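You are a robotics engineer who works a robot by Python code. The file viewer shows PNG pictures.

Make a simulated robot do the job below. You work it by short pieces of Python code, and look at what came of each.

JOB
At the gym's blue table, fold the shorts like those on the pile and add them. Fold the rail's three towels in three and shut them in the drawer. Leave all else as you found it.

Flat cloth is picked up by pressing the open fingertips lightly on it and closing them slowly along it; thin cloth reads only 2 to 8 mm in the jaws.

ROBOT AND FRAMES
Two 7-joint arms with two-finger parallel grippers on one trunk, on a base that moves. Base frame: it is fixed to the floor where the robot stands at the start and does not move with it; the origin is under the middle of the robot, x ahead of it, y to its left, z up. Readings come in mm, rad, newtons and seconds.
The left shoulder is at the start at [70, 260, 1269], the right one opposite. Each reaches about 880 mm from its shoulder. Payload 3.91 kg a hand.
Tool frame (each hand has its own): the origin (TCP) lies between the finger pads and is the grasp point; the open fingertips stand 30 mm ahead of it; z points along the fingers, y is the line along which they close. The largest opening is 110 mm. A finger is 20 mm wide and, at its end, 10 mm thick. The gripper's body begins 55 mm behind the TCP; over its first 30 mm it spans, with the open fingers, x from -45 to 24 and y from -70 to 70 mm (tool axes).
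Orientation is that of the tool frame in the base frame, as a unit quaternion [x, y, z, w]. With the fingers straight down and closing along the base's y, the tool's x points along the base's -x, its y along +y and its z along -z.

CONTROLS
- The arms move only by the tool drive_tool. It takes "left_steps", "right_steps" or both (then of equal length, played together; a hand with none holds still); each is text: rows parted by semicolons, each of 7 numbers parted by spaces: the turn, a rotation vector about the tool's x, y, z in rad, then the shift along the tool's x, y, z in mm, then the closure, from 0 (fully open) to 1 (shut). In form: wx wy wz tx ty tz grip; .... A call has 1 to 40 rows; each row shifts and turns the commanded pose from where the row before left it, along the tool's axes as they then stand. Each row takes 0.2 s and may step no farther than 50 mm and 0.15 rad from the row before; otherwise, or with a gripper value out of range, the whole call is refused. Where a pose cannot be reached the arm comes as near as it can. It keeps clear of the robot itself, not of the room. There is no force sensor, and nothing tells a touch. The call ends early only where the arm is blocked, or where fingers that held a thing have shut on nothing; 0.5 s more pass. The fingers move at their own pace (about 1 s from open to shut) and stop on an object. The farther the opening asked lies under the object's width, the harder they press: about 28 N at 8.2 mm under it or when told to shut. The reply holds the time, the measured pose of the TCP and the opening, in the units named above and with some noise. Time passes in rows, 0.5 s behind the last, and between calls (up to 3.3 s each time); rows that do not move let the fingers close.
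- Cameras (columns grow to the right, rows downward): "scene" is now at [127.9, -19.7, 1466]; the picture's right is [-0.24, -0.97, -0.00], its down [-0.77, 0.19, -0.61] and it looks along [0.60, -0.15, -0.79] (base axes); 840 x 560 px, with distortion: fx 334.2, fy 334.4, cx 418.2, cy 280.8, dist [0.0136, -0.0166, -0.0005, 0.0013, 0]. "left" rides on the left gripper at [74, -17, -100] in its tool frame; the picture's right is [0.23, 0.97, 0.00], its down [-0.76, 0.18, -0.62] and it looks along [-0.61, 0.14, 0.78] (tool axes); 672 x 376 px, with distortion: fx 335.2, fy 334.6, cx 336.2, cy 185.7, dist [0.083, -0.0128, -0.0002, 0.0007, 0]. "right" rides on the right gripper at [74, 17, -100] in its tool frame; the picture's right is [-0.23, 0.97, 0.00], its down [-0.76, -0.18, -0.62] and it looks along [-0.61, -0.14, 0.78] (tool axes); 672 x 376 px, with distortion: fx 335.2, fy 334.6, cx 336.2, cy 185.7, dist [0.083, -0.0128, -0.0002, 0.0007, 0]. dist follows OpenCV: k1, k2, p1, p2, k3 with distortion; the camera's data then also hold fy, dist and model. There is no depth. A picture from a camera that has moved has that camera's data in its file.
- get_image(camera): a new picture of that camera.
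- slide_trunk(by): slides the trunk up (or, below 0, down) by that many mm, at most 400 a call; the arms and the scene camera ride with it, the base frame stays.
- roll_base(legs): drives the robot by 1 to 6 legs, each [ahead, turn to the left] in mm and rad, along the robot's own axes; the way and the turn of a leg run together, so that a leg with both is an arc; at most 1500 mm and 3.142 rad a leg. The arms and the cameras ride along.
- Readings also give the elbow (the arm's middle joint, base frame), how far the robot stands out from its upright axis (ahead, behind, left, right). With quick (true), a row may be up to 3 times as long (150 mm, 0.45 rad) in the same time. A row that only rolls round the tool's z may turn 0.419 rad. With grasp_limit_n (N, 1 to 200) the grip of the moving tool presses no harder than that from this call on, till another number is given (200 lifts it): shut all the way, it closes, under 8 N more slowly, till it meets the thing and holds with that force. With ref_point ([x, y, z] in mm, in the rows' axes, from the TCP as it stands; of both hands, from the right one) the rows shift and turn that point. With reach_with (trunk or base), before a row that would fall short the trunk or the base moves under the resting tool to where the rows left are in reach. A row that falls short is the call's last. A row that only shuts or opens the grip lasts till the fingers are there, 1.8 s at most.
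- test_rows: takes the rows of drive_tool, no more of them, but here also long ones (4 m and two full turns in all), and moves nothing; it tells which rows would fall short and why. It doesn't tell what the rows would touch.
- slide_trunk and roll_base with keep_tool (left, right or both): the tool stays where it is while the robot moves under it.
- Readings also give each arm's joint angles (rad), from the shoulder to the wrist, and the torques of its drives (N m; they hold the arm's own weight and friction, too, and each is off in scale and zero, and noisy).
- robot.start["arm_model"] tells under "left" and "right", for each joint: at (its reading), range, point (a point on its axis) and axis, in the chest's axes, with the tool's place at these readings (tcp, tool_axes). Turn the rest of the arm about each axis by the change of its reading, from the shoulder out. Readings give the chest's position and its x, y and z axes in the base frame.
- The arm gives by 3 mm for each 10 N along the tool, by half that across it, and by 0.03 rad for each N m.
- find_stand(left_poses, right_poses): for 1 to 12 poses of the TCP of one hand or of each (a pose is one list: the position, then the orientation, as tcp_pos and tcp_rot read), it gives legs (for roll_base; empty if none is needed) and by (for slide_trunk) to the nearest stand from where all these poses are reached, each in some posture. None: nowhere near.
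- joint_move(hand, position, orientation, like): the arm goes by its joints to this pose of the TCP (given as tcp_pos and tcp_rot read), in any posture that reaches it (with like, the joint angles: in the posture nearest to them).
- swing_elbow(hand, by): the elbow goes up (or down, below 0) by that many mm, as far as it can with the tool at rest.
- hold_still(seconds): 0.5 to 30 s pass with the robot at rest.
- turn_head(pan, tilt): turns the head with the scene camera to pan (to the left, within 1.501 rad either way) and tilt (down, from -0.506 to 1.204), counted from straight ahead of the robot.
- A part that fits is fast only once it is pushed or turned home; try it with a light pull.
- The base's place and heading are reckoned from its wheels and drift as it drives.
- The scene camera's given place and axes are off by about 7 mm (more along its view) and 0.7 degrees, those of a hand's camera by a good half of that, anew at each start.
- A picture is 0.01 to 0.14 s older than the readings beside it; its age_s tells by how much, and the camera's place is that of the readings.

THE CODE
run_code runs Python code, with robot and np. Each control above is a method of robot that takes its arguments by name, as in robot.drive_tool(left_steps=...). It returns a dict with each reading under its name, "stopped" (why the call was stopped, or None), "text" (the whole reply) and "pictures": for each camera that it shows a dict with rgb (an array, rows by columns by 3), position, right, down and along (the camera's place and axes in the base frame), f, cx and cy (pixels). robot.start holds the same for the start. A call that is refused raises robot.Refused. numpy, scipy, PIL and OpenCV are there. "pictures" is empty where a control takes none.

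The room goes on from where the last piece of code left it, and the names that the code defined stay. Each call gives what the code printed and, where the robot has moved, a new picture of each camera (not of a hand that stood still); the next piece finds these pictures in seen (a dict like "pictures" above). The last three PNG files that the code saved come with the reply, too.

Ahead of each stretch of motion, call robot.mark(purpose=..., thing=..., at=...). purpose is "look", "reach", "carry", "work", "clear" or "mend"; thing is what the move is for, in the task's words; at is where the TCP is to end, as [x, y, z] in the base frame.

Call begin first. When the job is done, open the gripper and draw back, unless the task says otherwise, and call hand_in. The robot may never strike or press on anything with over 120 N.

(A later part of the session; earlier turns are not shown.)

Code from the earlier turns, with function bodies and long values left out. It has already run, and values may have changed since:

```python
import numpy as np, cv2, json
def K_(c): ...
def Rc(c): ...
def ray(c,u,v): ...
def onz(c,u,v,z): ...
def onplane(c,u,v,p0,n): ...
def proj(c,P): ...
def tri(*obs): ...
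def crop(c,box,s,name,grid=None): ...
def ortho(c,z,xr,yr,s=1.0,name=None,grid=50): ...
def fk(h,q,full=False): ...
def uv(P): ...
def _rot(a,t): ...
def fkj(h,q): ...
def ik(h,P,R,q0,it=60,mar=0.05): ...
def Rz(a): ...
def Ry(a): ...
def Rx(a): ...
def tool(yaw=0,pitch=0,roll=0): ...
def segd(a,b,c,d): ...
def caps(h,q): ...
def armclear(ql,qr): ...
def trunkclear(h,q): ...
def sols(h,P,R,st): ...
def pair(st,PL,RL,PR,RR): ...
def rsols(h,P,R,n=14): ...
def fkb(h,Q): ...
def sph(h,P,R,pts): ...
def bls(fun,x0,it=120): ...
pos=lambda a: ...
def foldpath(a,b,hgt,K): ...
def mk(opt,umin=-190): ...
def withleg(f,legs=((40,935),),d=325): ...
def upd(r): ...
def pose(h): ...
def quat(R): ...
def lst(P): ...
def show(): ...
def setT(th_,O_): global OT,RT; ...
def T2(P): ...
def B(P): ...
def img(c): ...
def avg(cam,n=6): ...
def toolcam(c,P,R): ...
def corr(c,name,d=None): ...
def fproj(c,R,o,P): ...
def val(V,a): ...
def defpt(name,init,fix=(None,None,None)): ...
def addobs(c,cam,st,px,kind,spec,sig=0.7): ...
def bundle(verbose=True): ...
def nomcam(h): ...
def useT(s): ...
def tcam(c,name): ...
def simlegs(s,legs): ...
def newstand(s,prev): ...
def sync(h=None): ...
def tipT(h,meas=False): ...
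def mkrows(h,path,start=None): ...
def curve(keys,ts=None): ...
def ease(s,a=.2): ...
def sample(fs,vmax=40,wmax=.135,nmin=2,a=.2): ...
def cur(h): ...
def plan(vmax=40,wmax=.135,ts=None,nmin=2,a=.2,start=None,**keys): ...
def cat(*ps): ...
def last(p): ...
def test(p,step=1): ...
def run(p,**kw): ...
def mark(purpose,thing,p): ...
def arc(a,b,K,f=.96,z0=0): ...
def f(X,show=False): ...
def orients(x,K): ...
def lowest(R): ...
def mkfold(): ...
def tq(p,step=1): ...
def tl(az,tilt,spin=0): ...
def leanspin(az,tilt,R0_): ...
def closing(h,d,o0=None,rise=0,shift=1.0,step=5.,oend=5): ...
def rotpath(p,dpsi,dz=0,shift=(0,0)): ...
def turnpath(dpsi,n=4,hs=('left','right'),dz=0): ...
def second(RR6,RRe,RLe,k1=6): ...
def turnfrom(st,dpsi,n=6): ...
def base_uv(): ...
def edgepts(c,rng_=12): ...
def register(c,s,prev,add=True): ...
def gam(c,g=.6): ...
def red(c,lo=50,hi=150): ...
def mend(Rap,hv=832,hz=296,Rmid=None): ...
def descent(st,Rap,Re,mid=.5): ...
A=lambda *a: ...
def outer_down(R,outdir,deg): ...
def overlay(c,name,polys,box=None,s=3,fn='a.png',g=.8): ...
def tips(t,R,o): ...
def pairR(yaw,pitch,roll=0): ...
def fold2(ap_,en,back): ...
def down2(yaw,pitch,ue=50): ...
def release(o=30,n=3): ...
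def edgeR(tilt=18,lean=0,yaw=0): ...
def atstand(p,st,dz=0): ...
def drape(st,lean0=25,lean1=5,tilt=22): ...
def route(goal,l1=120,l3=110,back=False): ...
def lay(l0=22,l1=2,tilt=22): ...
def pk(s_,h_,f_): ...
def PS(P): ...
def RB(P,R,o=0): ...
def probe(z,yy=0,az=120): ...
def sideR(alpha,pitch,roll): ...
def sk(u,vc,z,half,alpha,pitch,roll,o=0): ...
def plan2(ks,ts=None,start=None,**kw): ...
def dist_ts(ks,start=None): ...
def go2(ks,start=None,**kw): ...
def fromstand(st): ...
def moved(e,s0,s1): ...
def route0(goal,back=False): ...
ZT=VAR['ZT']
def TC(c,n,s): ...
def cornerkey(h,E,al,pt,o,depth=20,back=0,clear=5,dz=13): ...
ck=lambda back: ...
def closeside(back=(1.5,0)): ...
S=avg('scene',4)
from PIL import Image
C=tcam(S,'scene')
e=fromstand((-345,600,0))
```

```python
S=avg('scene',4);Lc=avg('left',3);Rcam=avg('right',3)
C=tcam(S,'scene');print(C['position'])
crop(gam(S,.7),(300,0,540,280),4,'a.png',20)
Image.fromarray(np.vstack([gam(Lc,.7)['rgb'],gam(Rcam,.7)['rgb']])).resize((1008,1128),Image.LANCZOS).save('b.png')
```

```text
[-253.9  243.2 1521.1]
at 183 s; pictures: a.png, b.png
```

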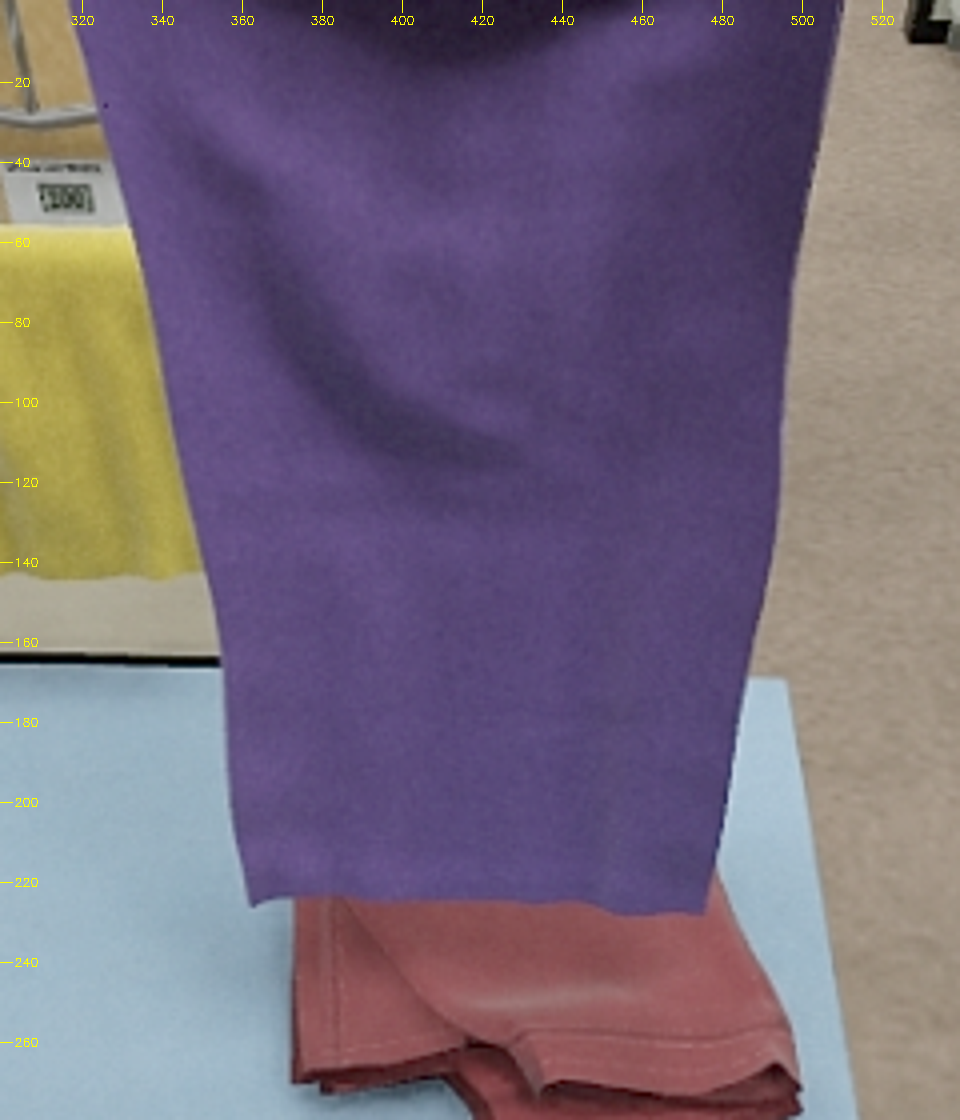

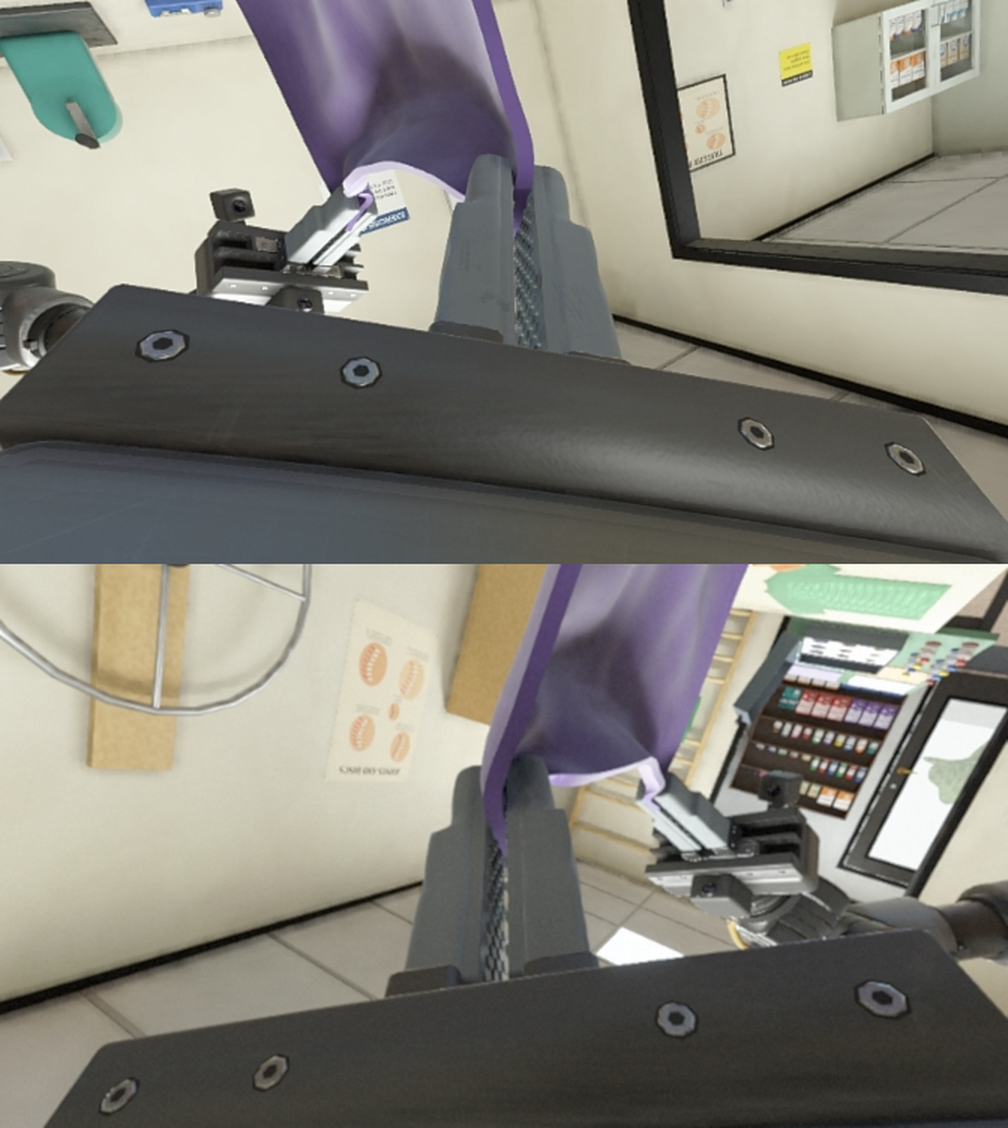

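```python
for (xl,xr,y) in((318,509,0),(333,499,60),(345.5,494.5,110),(355,488.5,160),(358,481,200),(362,476,226)):
    a=onplane(C,xl,y,A(330,0,0),A(1,0,0));b=onplane(C,xr,y,A(330,0,0),A(1,0,0));print(a,b,round(a[1]-b[1]),round((a[1]+b[1])/2))
print(cur('left')[0],cur('right')[0])
S2=img('scene');print(np.abs(S2['rgb'].astype(int)-S['rgb'].astype(int))[0:240,310:520].mean())
crop(gam(S2,.7),(340,190,520,300),6,'a.png',20)
```

```text
[ 330.   398.5 1352.8] [ 330.   132.5 1355.8] 266 266
[ 330.   392.7 1276.4] [ 330.   131.  1280.4] 262 262
[ 330.   386.8 1195.9] [ 330.   122.5 1200.9] 264 255
[ 330.   385.4 1092.4] [ 330.   114.6 1098.9] 271 250
[330.  394.8 985. ] [330.  112.5 993.1] 282 254
[330.  397.1 898.8] [330.  111.1 908.2] 286 254
[ 330.2  382.3 1402.4] [ 330.8  164.5 1402.7]
2.213425925925926
at 183 s; pictures: a.png
```

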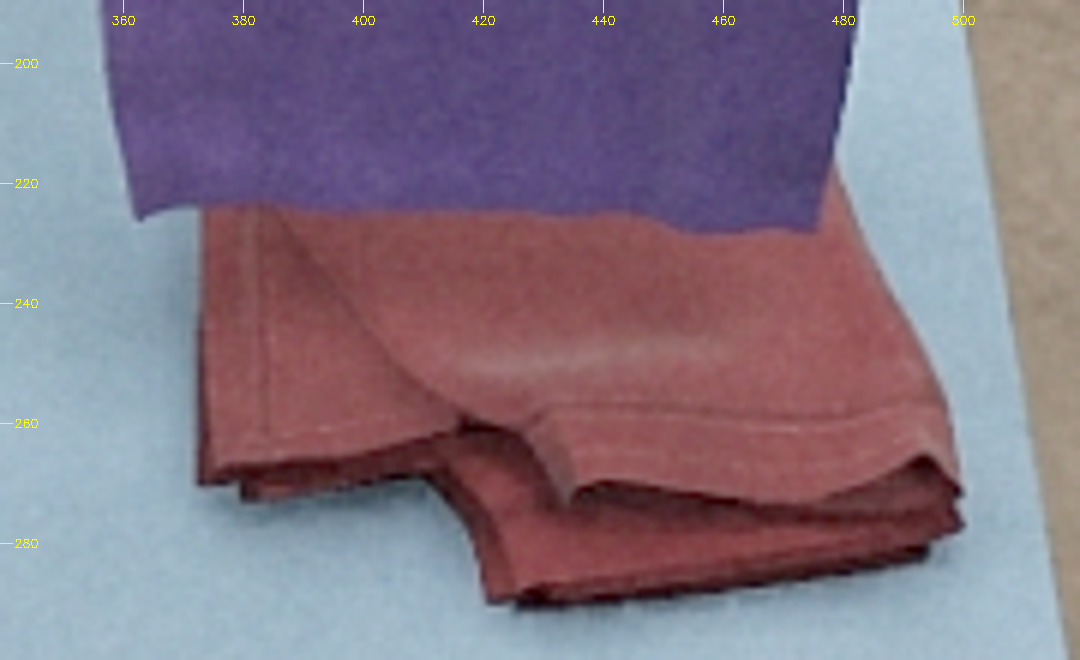

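```python
legs=route(A(-345,578,0),l1=45,l3=45)
e=fromstand((-345,578,0))
robot.mark(purpose='carry',thing='purple towel',at=lst(B(e['right'][0]-30*e['right'][1][:,2])))
r=upd(robot.roll_base(legs=legs));print(r['text'][:300])
S=avg('scene',3);register(S,'s10','s9');sync();show()
Image.fromarray(S['rgb']).resize((1680,1120),Image.LANCZOS).save('s.png')
```

```text
[[45.0, 1.6128], [283.7, 0.0], [45.0, -1.6356]] [array([-354.1,  265.6,   93.7]), array([-372.4,  548.7,   93.7]), array([-345.,  578.,   -0.])]
t: 193.8
left_tcp_pos: [1189.7, 61.6, 1414.4]
left_tcp_rot: [0.67, 0.487, -0.228, 0.511]
left_opening: 3.6
left_joint angles: [1.806, 0.675, -1.337, 1.408, -0.771, 0.281, 1.068]
left_joint torques: [21.44, -2.79, 14.17, -0.77, 2.77, -0.07, -0.05]
left_elbow: [1004.0, 480.0, 1418.0]
right_tcp_pos: [1
reg s10 [-20.5, 602.21, -491.92] {'F': (39, 0.0), 'B': (22, 0.0), 'R': (19, 0.02), 'L': (23, 0.02)} base [-345.4  584.5   -1.1]
t 193.8 base [482.1, 176.5, -0.374] chest [483.3, 176.5, 1337.4]
left tcp [1189.7   61.6 1414.4] uv [ 356.5  724.2 1414.4] z [0.5, -0.78, -0.37] y [0.83, 0.31, 0.46] open 3.6 q [1.81, 0.68, -1.34, 1.41, -0.77, 0.28, 1.07]
right tcp [1088.3 -180.7 1414.8] uv [ 346.4  461.7 1414.8] z [0.56, 0.74, -0.38] y [-0.81, 0.37, -0.46] open 3.6 q [1.84, 0.62, -1.38, 1.48, -0.74, 0.16, 1.18]
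at 195 s; pictures: scene, right, left, s.png
```

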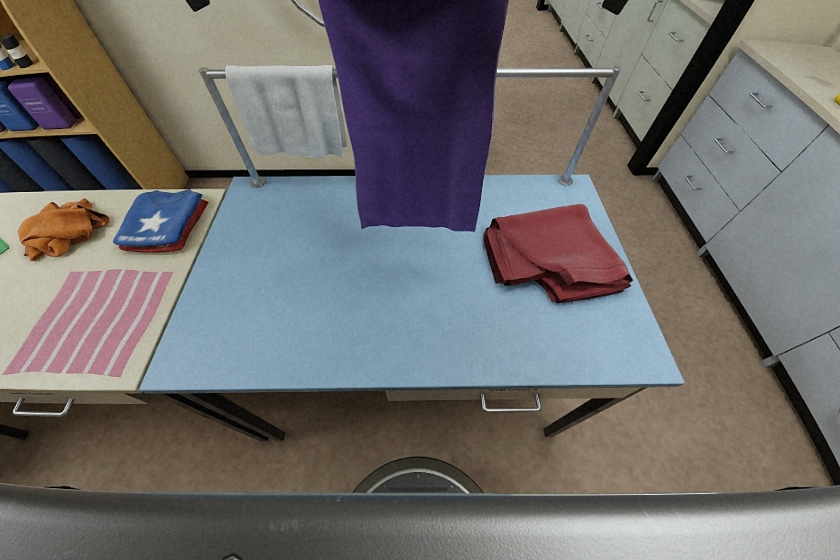

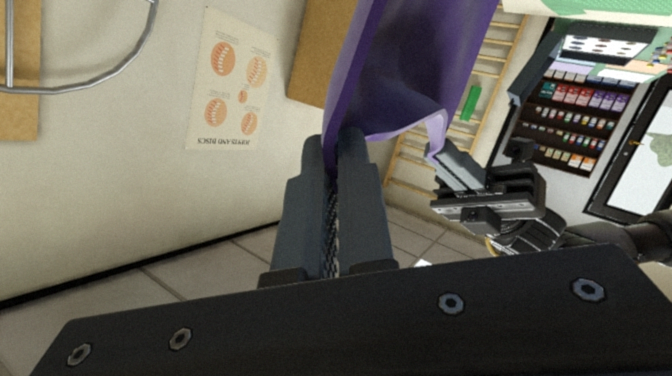

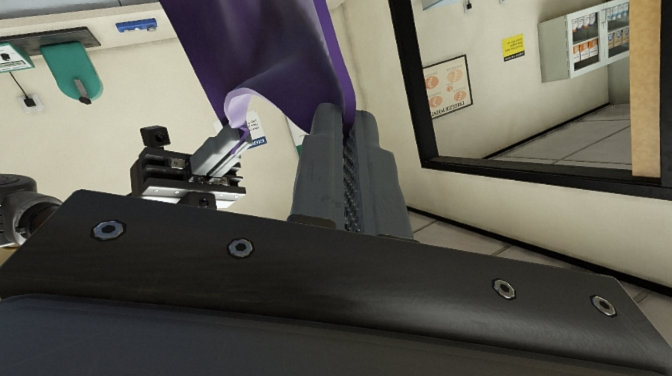

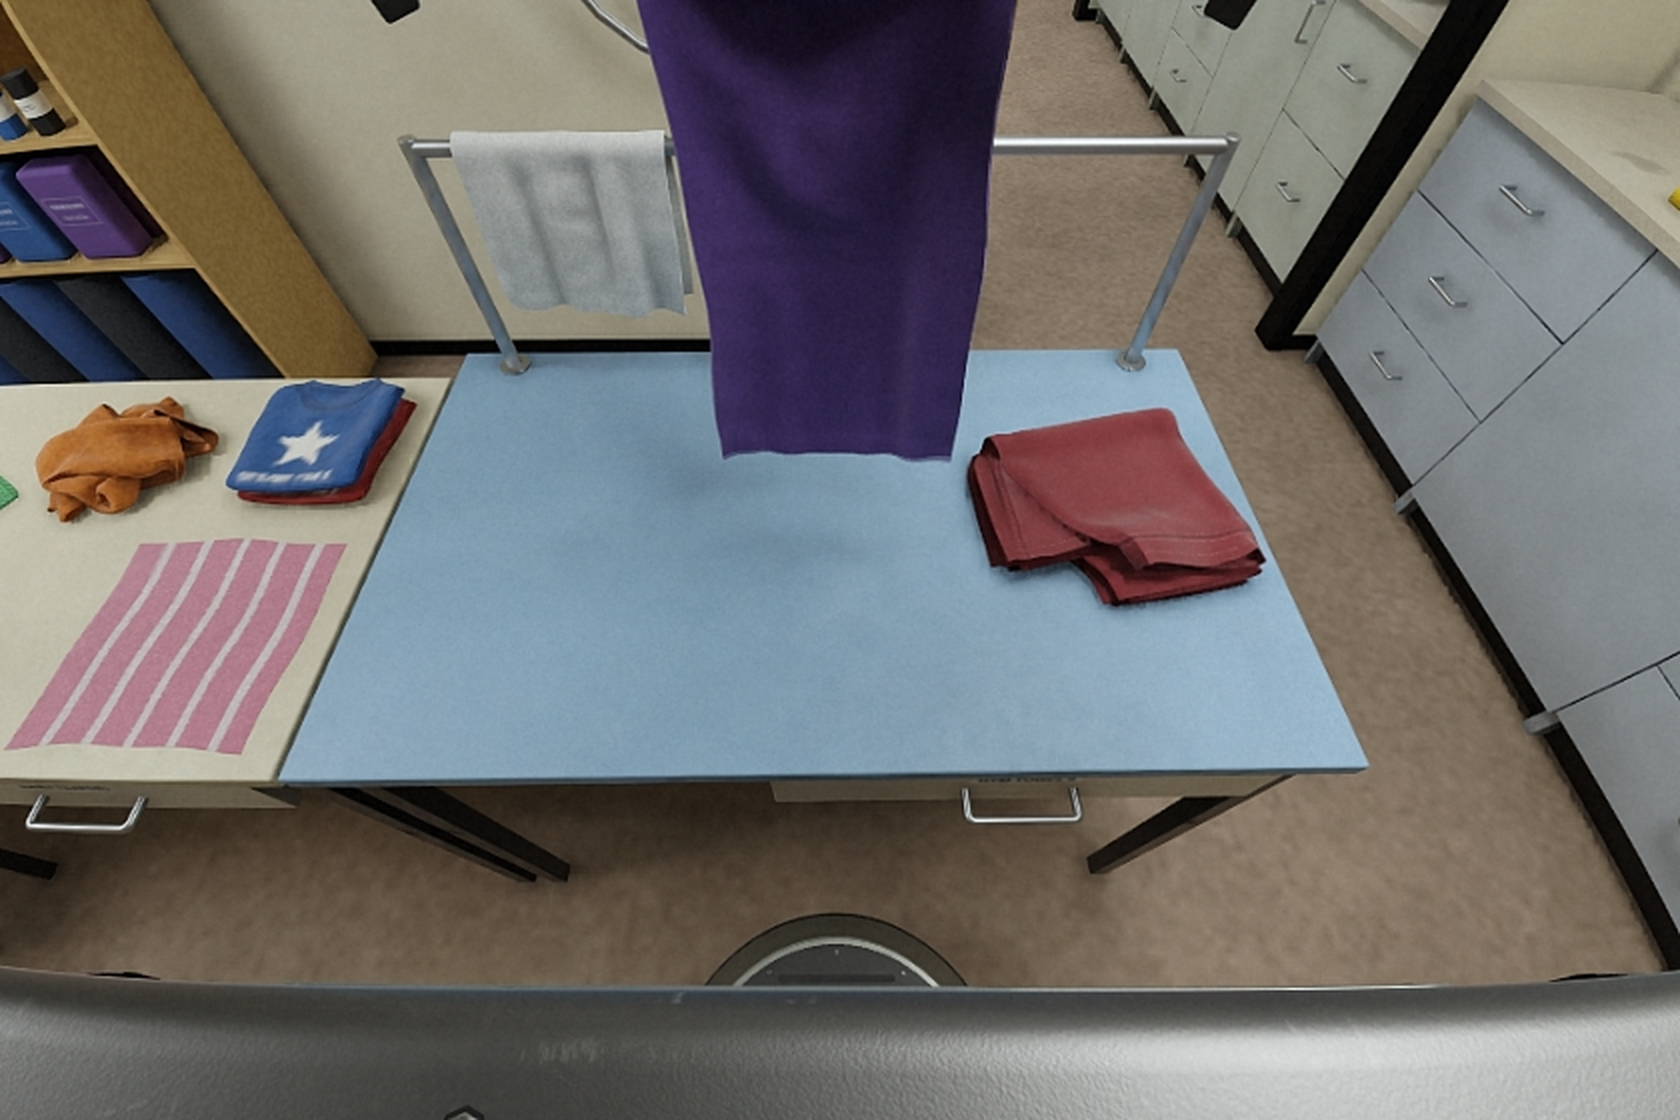

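```python
C9=C;S=avg('scene',6);C10=tcam(S,'scene')
f=lambda p:((p[0]-.5)/2,(p[1]-.5)/2)
for n,a,b in(('grey front R',(489,290),(686,314)),('grey back R',(497,270),(693,293)),('grey front L',(322,278),(514,307)),('grey top L',(232,113),(451,132)),('grey top R',(428,112),(663,131))):
    print(n,tri((C9,*f(a)),(C10,*f(b))))
for px in((723,458),(951,460)):
    for u in(350,367,385): print(u,onplane(C10,*f(px),A(u,0,0),A(1,0,0)))
print(cur('left')[0],cur('right')[0])
a=ortho(C10,ZT,(0,700),(300,1000),1.2)
g=cv2.GaussianBlur(a[...,2].astype(np.float32),(0,0),4);g=np.clip((g-150)*4,0,255).astype(np.uint8)
for x in range(0,700,50): cv2.putText(g,str(x),(2,int((700-x)*1.2)),0,.45,0,1)
Image.fromarray(g).save('a.png')
crop(gam(S,.8),(200,50,380,190),6,'b.png',20)
```

```text
grey front R (array([644.4, 792.9, 906.8]), [0.1, 0.1])
grey back R (array([672.1, 782.8, 922.5]), [0.1, 0.1])
grey front L (array([ 637.9, 1036.5,  925.4]), [1.1, 1.1])
grey top L (array([ 666.8, 1034.6, 1142.7]), [0.9, 0.9])
grey top R (array([ 673.5,  781.9, 1139.6]), [0.8, 0.8])
350 [350.  713.9 914.5]
367 [367.  717.8 896.3]
385 [385.  721.8 877. ]
350 [350.  433.6 907.7]
367 [367.  428.9 889.3]
385 [385.  424.1 869.8]
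[ 371.4  700.7 1403.2] [ 363.1  483.8 1403.4]
at 196 s; pictures: a.png, b.png
```

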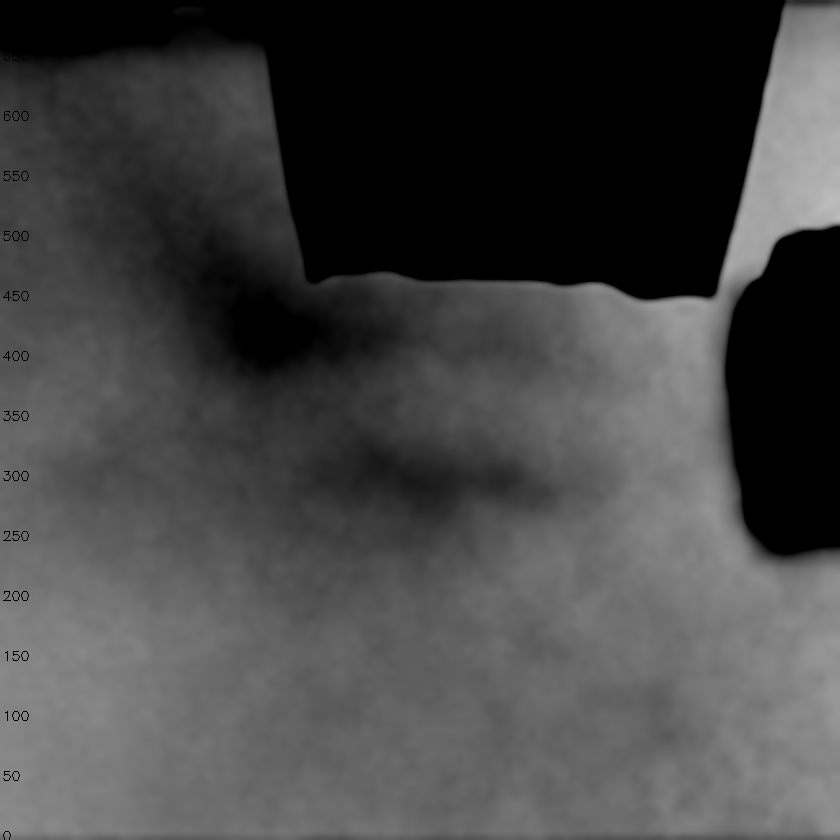

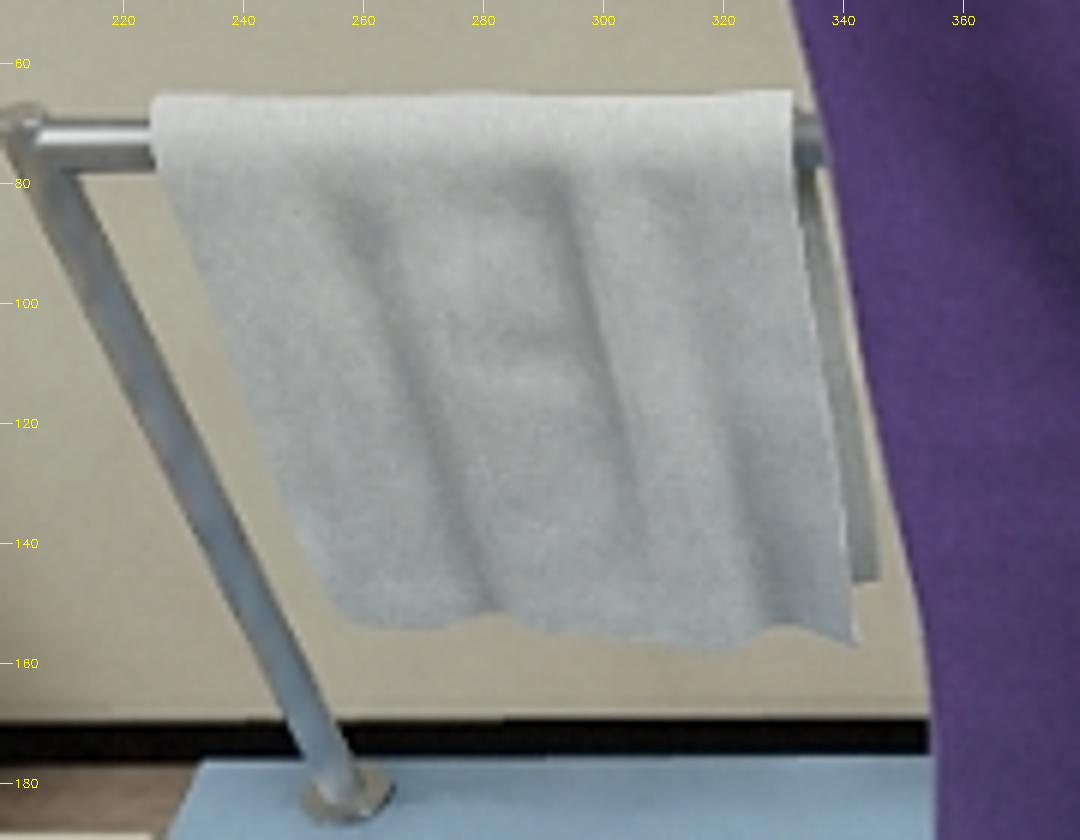

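```python
vc=622
for u1,al,pt in((385,57,22),(400,55,20),(420,52,18),(440,50,15)):
    p=go2([sk(u1,vc,1318,116,al,pt,172)]);print(u1,al,pt,tq(p))
ks=[sk(400,vc,1318,116,55,20,172),sk(335,vc,1265,116,58,22,180),sk(200,vc,1115,116,64,28,180),sk(45,vc,955,116,70,35,180),sk(195,vc,825,116,68,38,230)]
p=go2(ks);print(len(p['left']),tq(p))
def bodypts(t,R):
    P=t-30*R[:,2];pts=[[x,y,z] for x in(-45,24) for y in(-70,70) for z in(-55,-85)]+[[x,y,z] for x in(55,98) for y in(-40,40) for z in(-85,-120)]+[[-80,0,-100]]+[[50*np.cos(a),50*np.sin(a),z] for a in np.arange(0,6.3,.785) for z in(-120,-200)]
    return P+np.array(pts)@R.T
def clr(p):
    for h in p:
        Q=np.vstack([bodypts(t,R) for t,R,o in p[h]]);on=(Q[:,0]>-5)
        pile=(Q[:,0]>180)&(Q[:,0]<525)&(Q[:,1]<415)&(Q[:,1]>20)
        print(h,'body over table min z',Q[on,2].min().round() if on.any() else None,'over pile',Q[pile,2].min().round() if pile.any() else None,'max u',Q[:,0].max().round())
clr(p)
```

```text
385 57 22 ok /4
400 55 20 ok /4
420 52 18 ok /4
440 50 15 ok /5
34 ok /34
left body over table min z 822.0 over pile None max u 416.0
right body over table min z 822.0 over pile 858.0 max u 416.0
at 196 s; pictures: scene
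```

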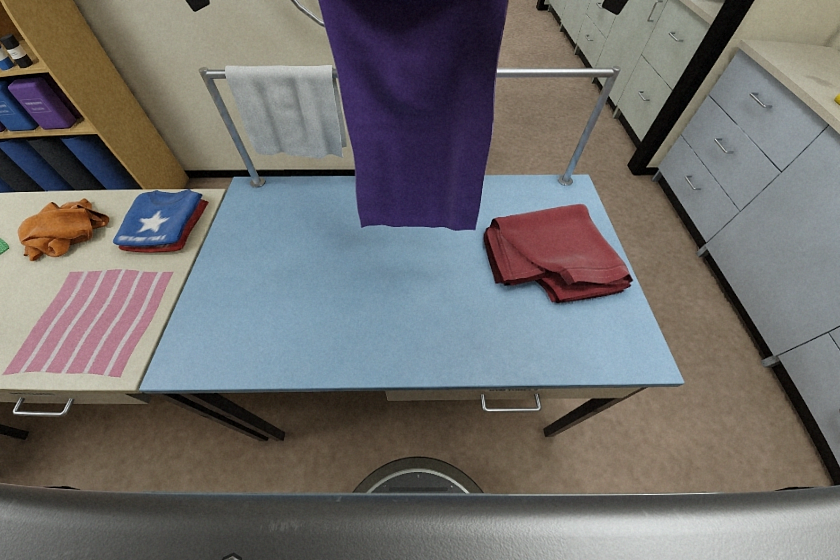

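```python
Lc=avg('left',3);Rcam=avg('right',3)
crop(gam(Lc,.8),(190,50,390,170),5,'a.png',20);crop(gam(Rcam,.8),(290,70,490,190),5,'b.png',20)
CL=tcam(Lc,'left');CR=tcam(Rcam,'right');print(CL['position'],CR['position'])
```

```text
[ 307.3  837.  1387.2] [ 294.3  354.2 1379.9]
at 196 s; pictures: a.png, b.png
```

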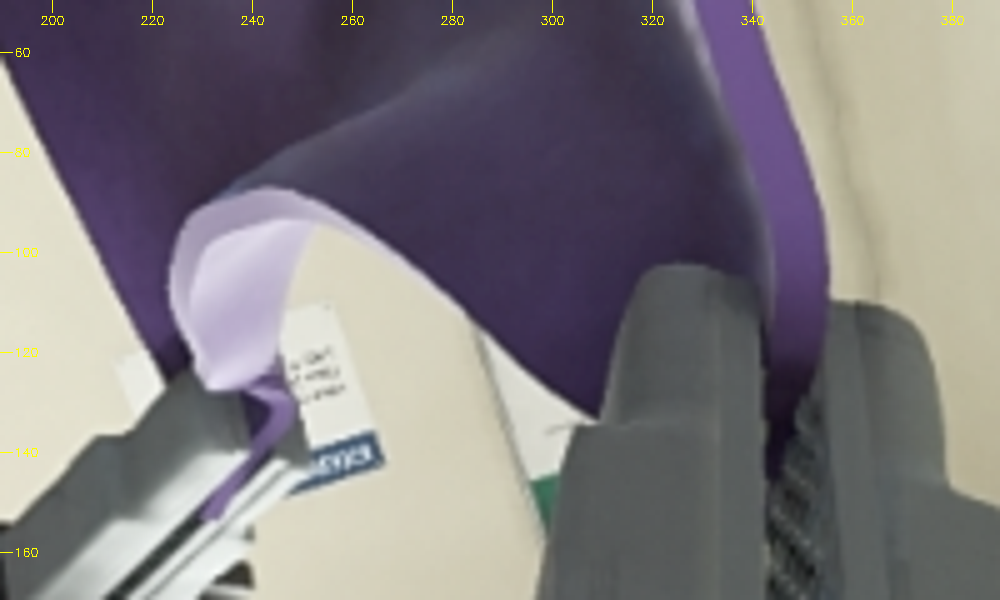

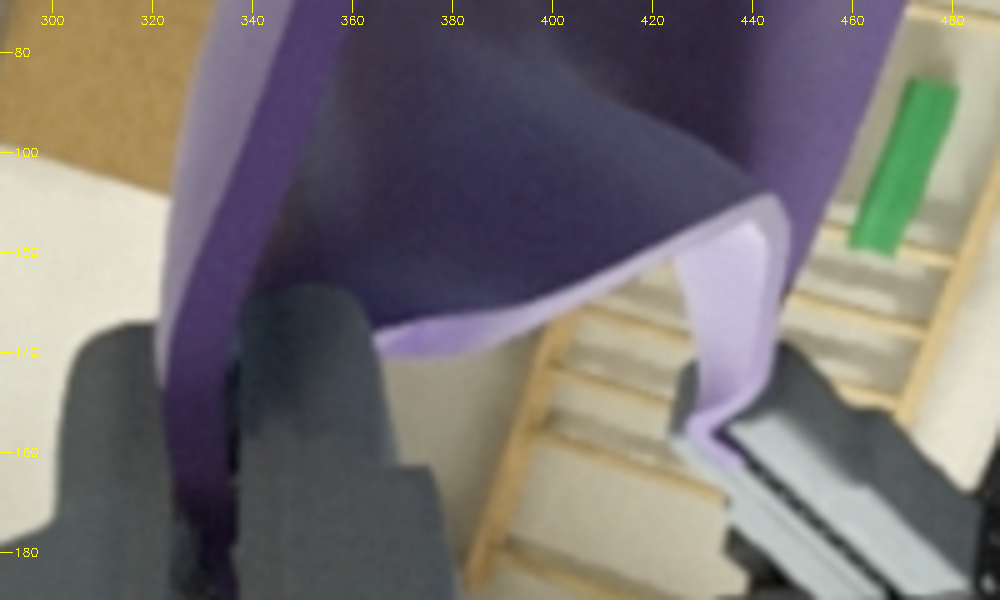

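```python
vc=640
p=go2([sk(415,vc,1318,112,53,19,172)],vmax=26);print(tq(p))
mark('carry','purple towel',p);run(p)
S=avg('scene',6);C=tcam(S,'scene')
def shade(C,fn='a.png',lo=130,k=3.5):
    a=ortho(C,ZT,(0,700),(300,1000),1.2)
    g=cv2.GaussianBlur(a[...,2].astype(np.float32),(0,0),3);g=np.clip((g-lo)*k,0,255).astype(np.uint8)
    for x in range(0,700,50): cv2.putText(g,str(x),(2,int((700-x)*1.2)),0,.45,0,1)
    Image.fromarray(g).save(fn)
shade(C);crop(gam(S,.8),(290,120,530,300),4.5,'b.png',20)
```

```text
ok /6
left tip [ 414.   752.2 1318.1] err [-1.   0.2  0.1] rot err 0.003 open 3.6 q [1.57, 0.73, -1.25, 1.35, -0.67, 0.23, 1.28] elbow [  34.8 1068.8 1347. ]
right tip [ 414.5  528.7 1318.3] err [-0.5  0.7  0.3] rot err 0.003 open 3.6 q [1.6, 0.49, -1.32, 1.32, -0.61, 0.08, 1.36] elbow [  64.4  167.  1356. ]
rows 6 t 197.6 chest z 1337.4
at 199 s; pictures: scene, right, left, a.png, b.png
```

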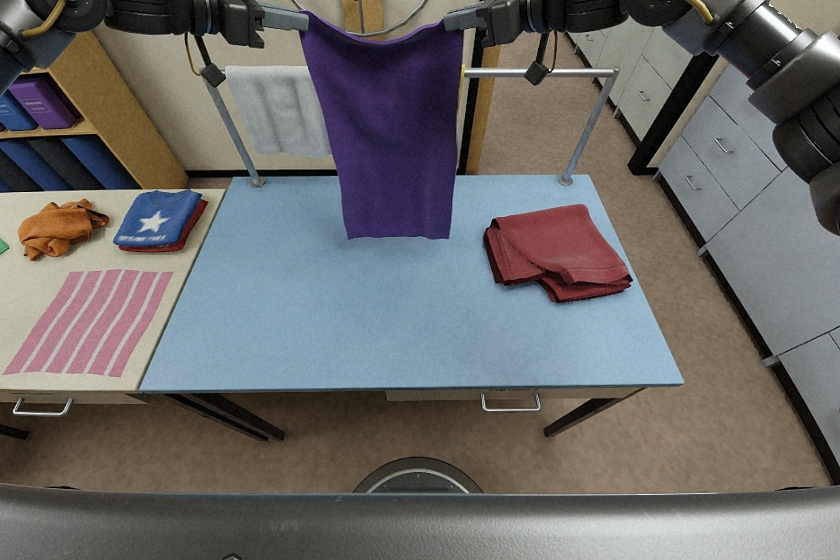

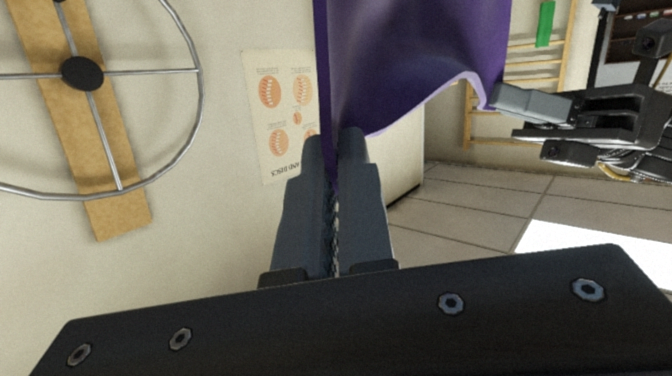

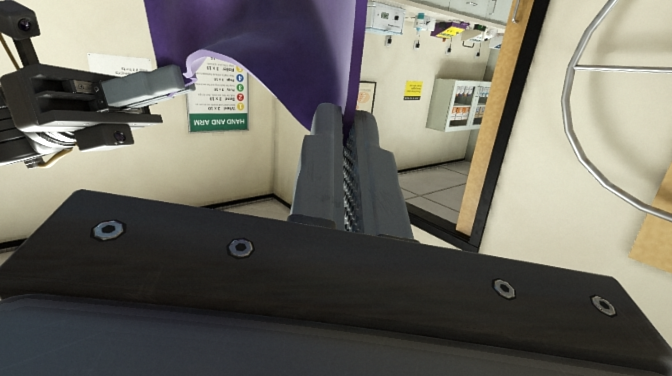

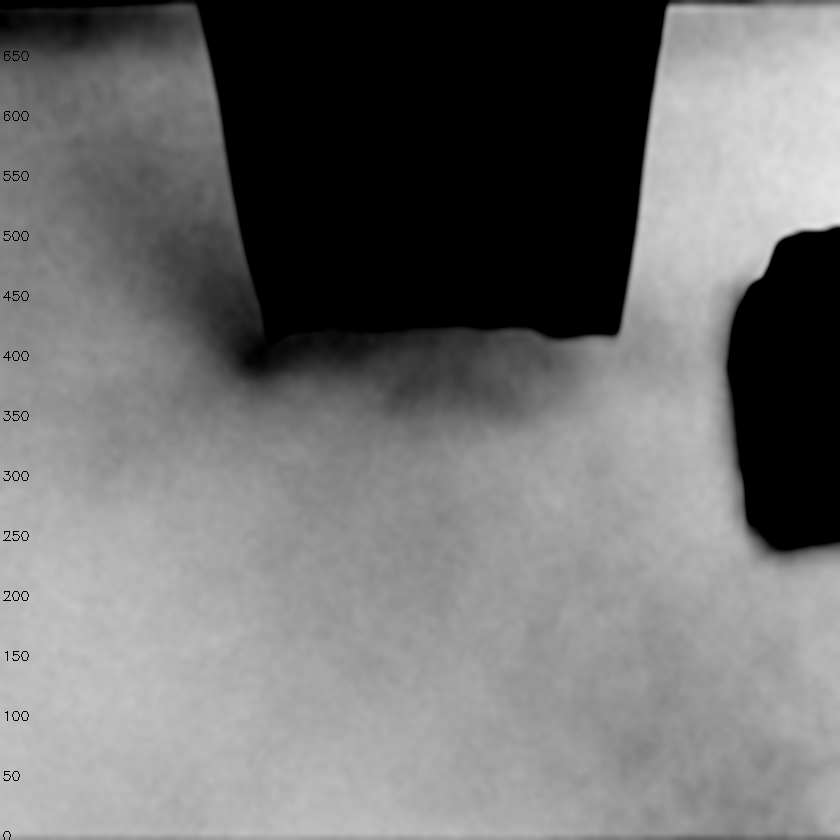

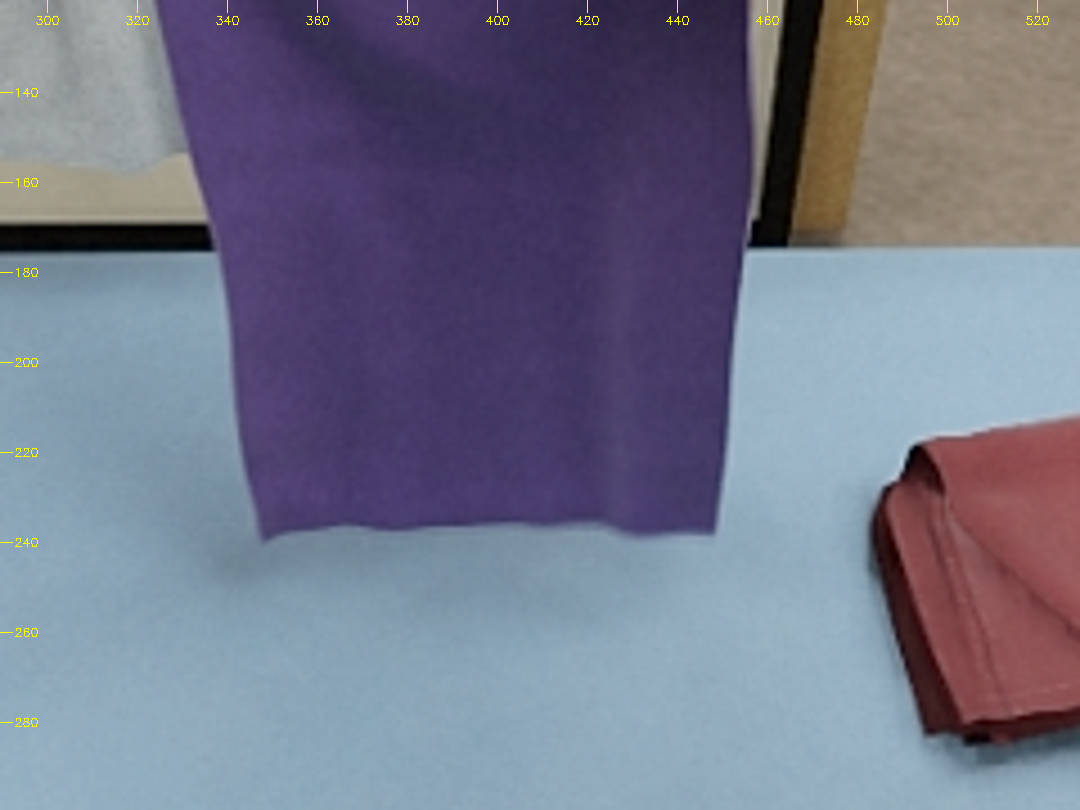

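```python
ks=[sk(404,vc,1292,112,54,20,176),sk(345,vc,1268,112,57,22,180),sk(215,vc,1141,112,63,27,180),sk(62,vc,988,112,70,33,184)]
p=go2(ks,vmax=26,a=.15);print(tq(p));clr(p)
mark('work','purple towel',p);run(p)
S=avg('scene',6);C=tcam(S,'scene')
ortho(C,ZT+4,(-100,550),(350,950),1.5,'a.png');crop(gam(S,.8),(250,180,560,420),3.5,'b.png',20)
```

```text
ok /24
left body over table min z 966.0 over pile None max u 427.0
right body over table min z 966.0 over pile 1109.0 max u 427.0
left tip [ 61.3 752.5 988.3] err [-0.7  0.5  0.3] rot err 0.004 open 3.6 q [0.84, 1.18, -1.46, 2.23, -0.3, -0.11, 1.04] elbow [-134.7 1179.4 1224. ]
right tip [ 61.1 528.4 988.1] err [-0.9  0.4  0.1] rot err 0.005 open 3.6 q [0.92, 0.83, -1.53, 2.24, -0.34, -0.41, 1.15] elbow [ -65.3   59.8 1169. ]
rows 24 t 205.5 chest z 1336.9
at 206 s; pictures: scene, right, left, a.png, b.png
```

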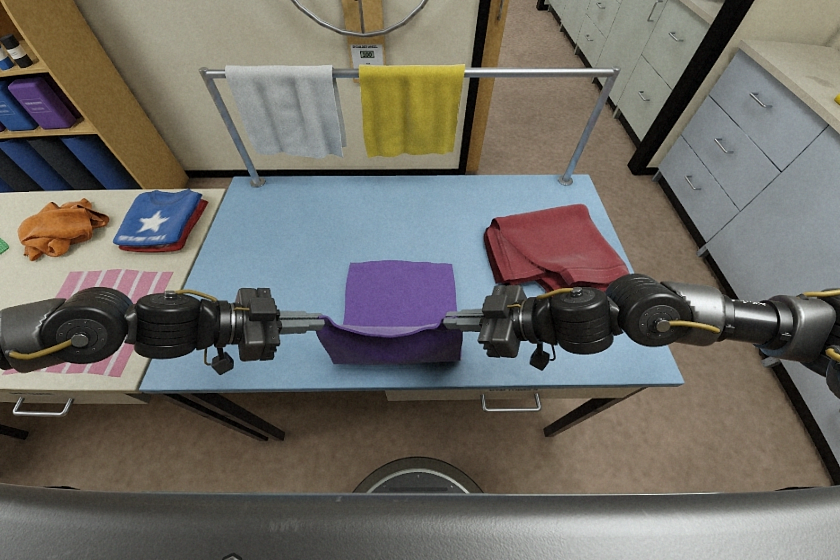

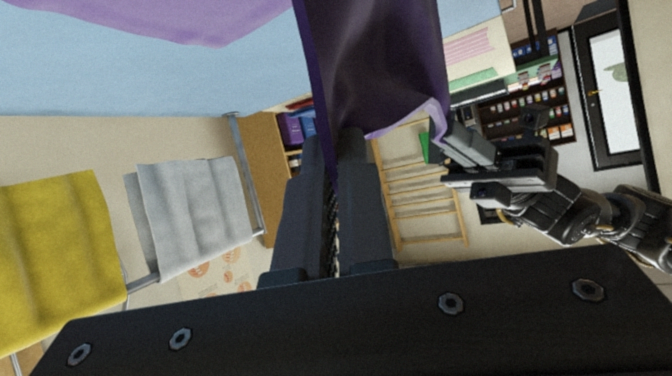

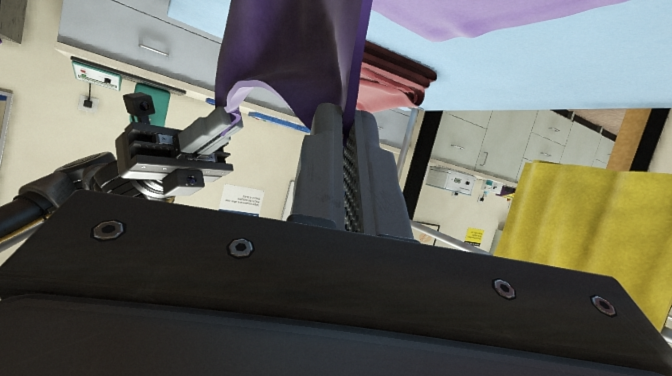

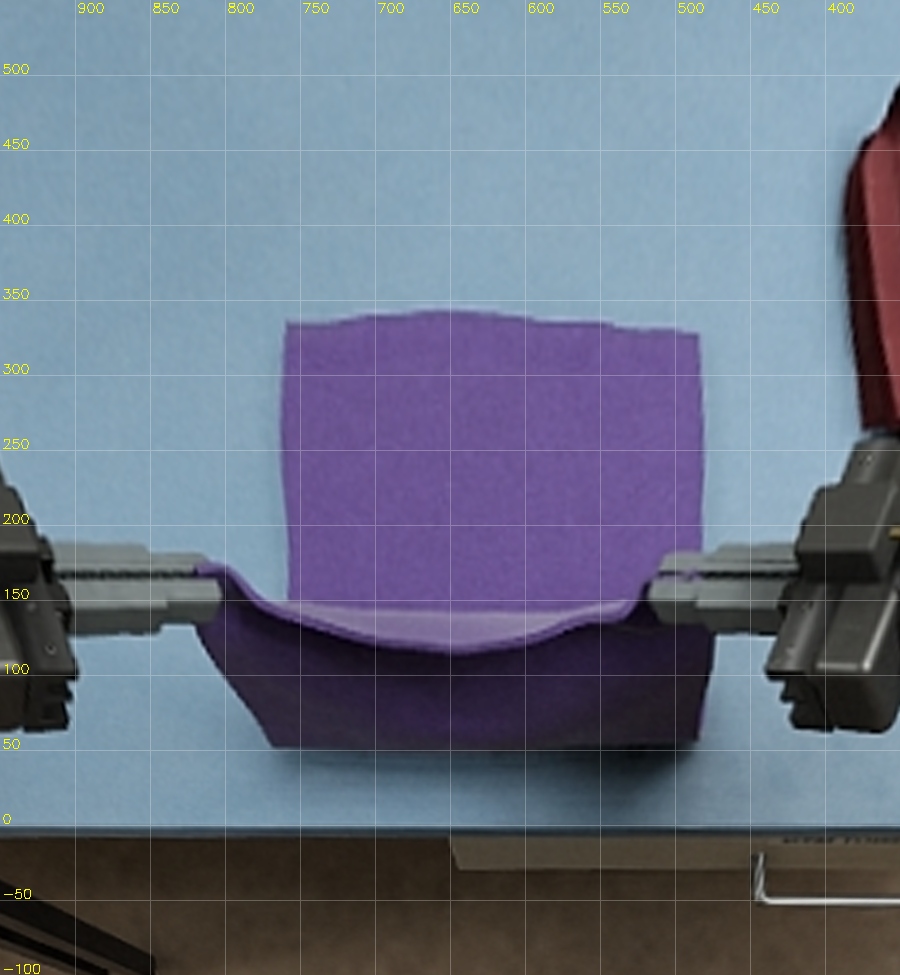

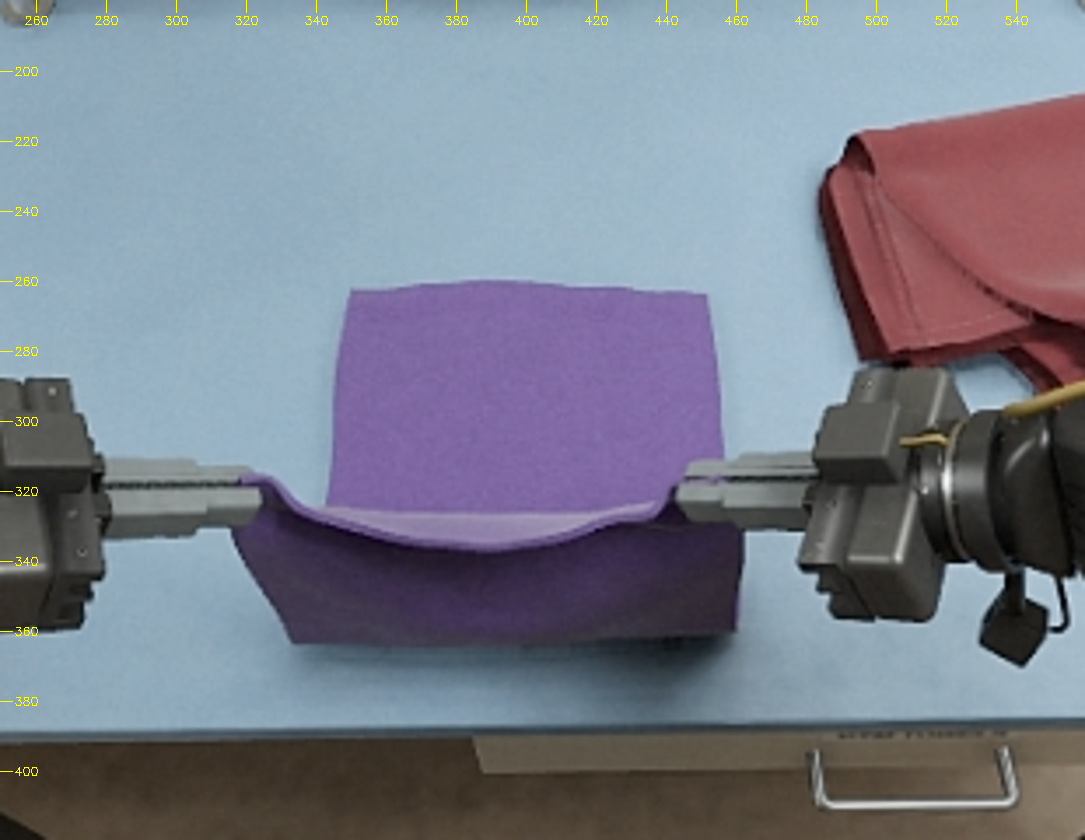

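```python
ks=[sk(26,636,948,113,72,34,196),sk(80,633,888,114,73,35,222),sk(141,631,828,115,73,36,246)]
p=go2(ks,vmax=24,a=.2);print(tq(p));clr(p)
t,R,o=p['left'][-1];print((R@A(np.cos(.3),0,-np.sin(.3))).round(2))
mark('work','purple towel',p);run(p)
S=avg('scene',6);C=tcam(S,'scene')
ortho(C,ZT+10,(-100,450),(350,950),1.7,'a.png');crop(gam(S,.8),(270,230,540,420),4,'b.png',20)
```

```text
ok /12
left body over table min z 818.0 over pile None max u 186.0
right body over table min z 818.0 over pile 931.0 max u 186.0
[-1.   0.2 -0.1]
left tip [140.4 745.7 828.1] err [-0.6 -0.3  0.1] rot err 0.005 open 3.6 q [0.73, 0.84, -1.45, 1.58, -0.33, 0.17, 1.88] elbow [ -81.3 1102.2 1134. ]
right tip [140.6 516.  828.4] err [-0.4  0.   0.4] rot err 0.003 open 3.6 q [0.76, 0.63, -1.46, 1.58, -0.35, -0.02, 1.92] elbow [ -61.1  120.1 1104. ]
rows 12 t 208.5 chest z 1336.8
at 209 s; pictures: scene, right, left, a.png, b.png
```

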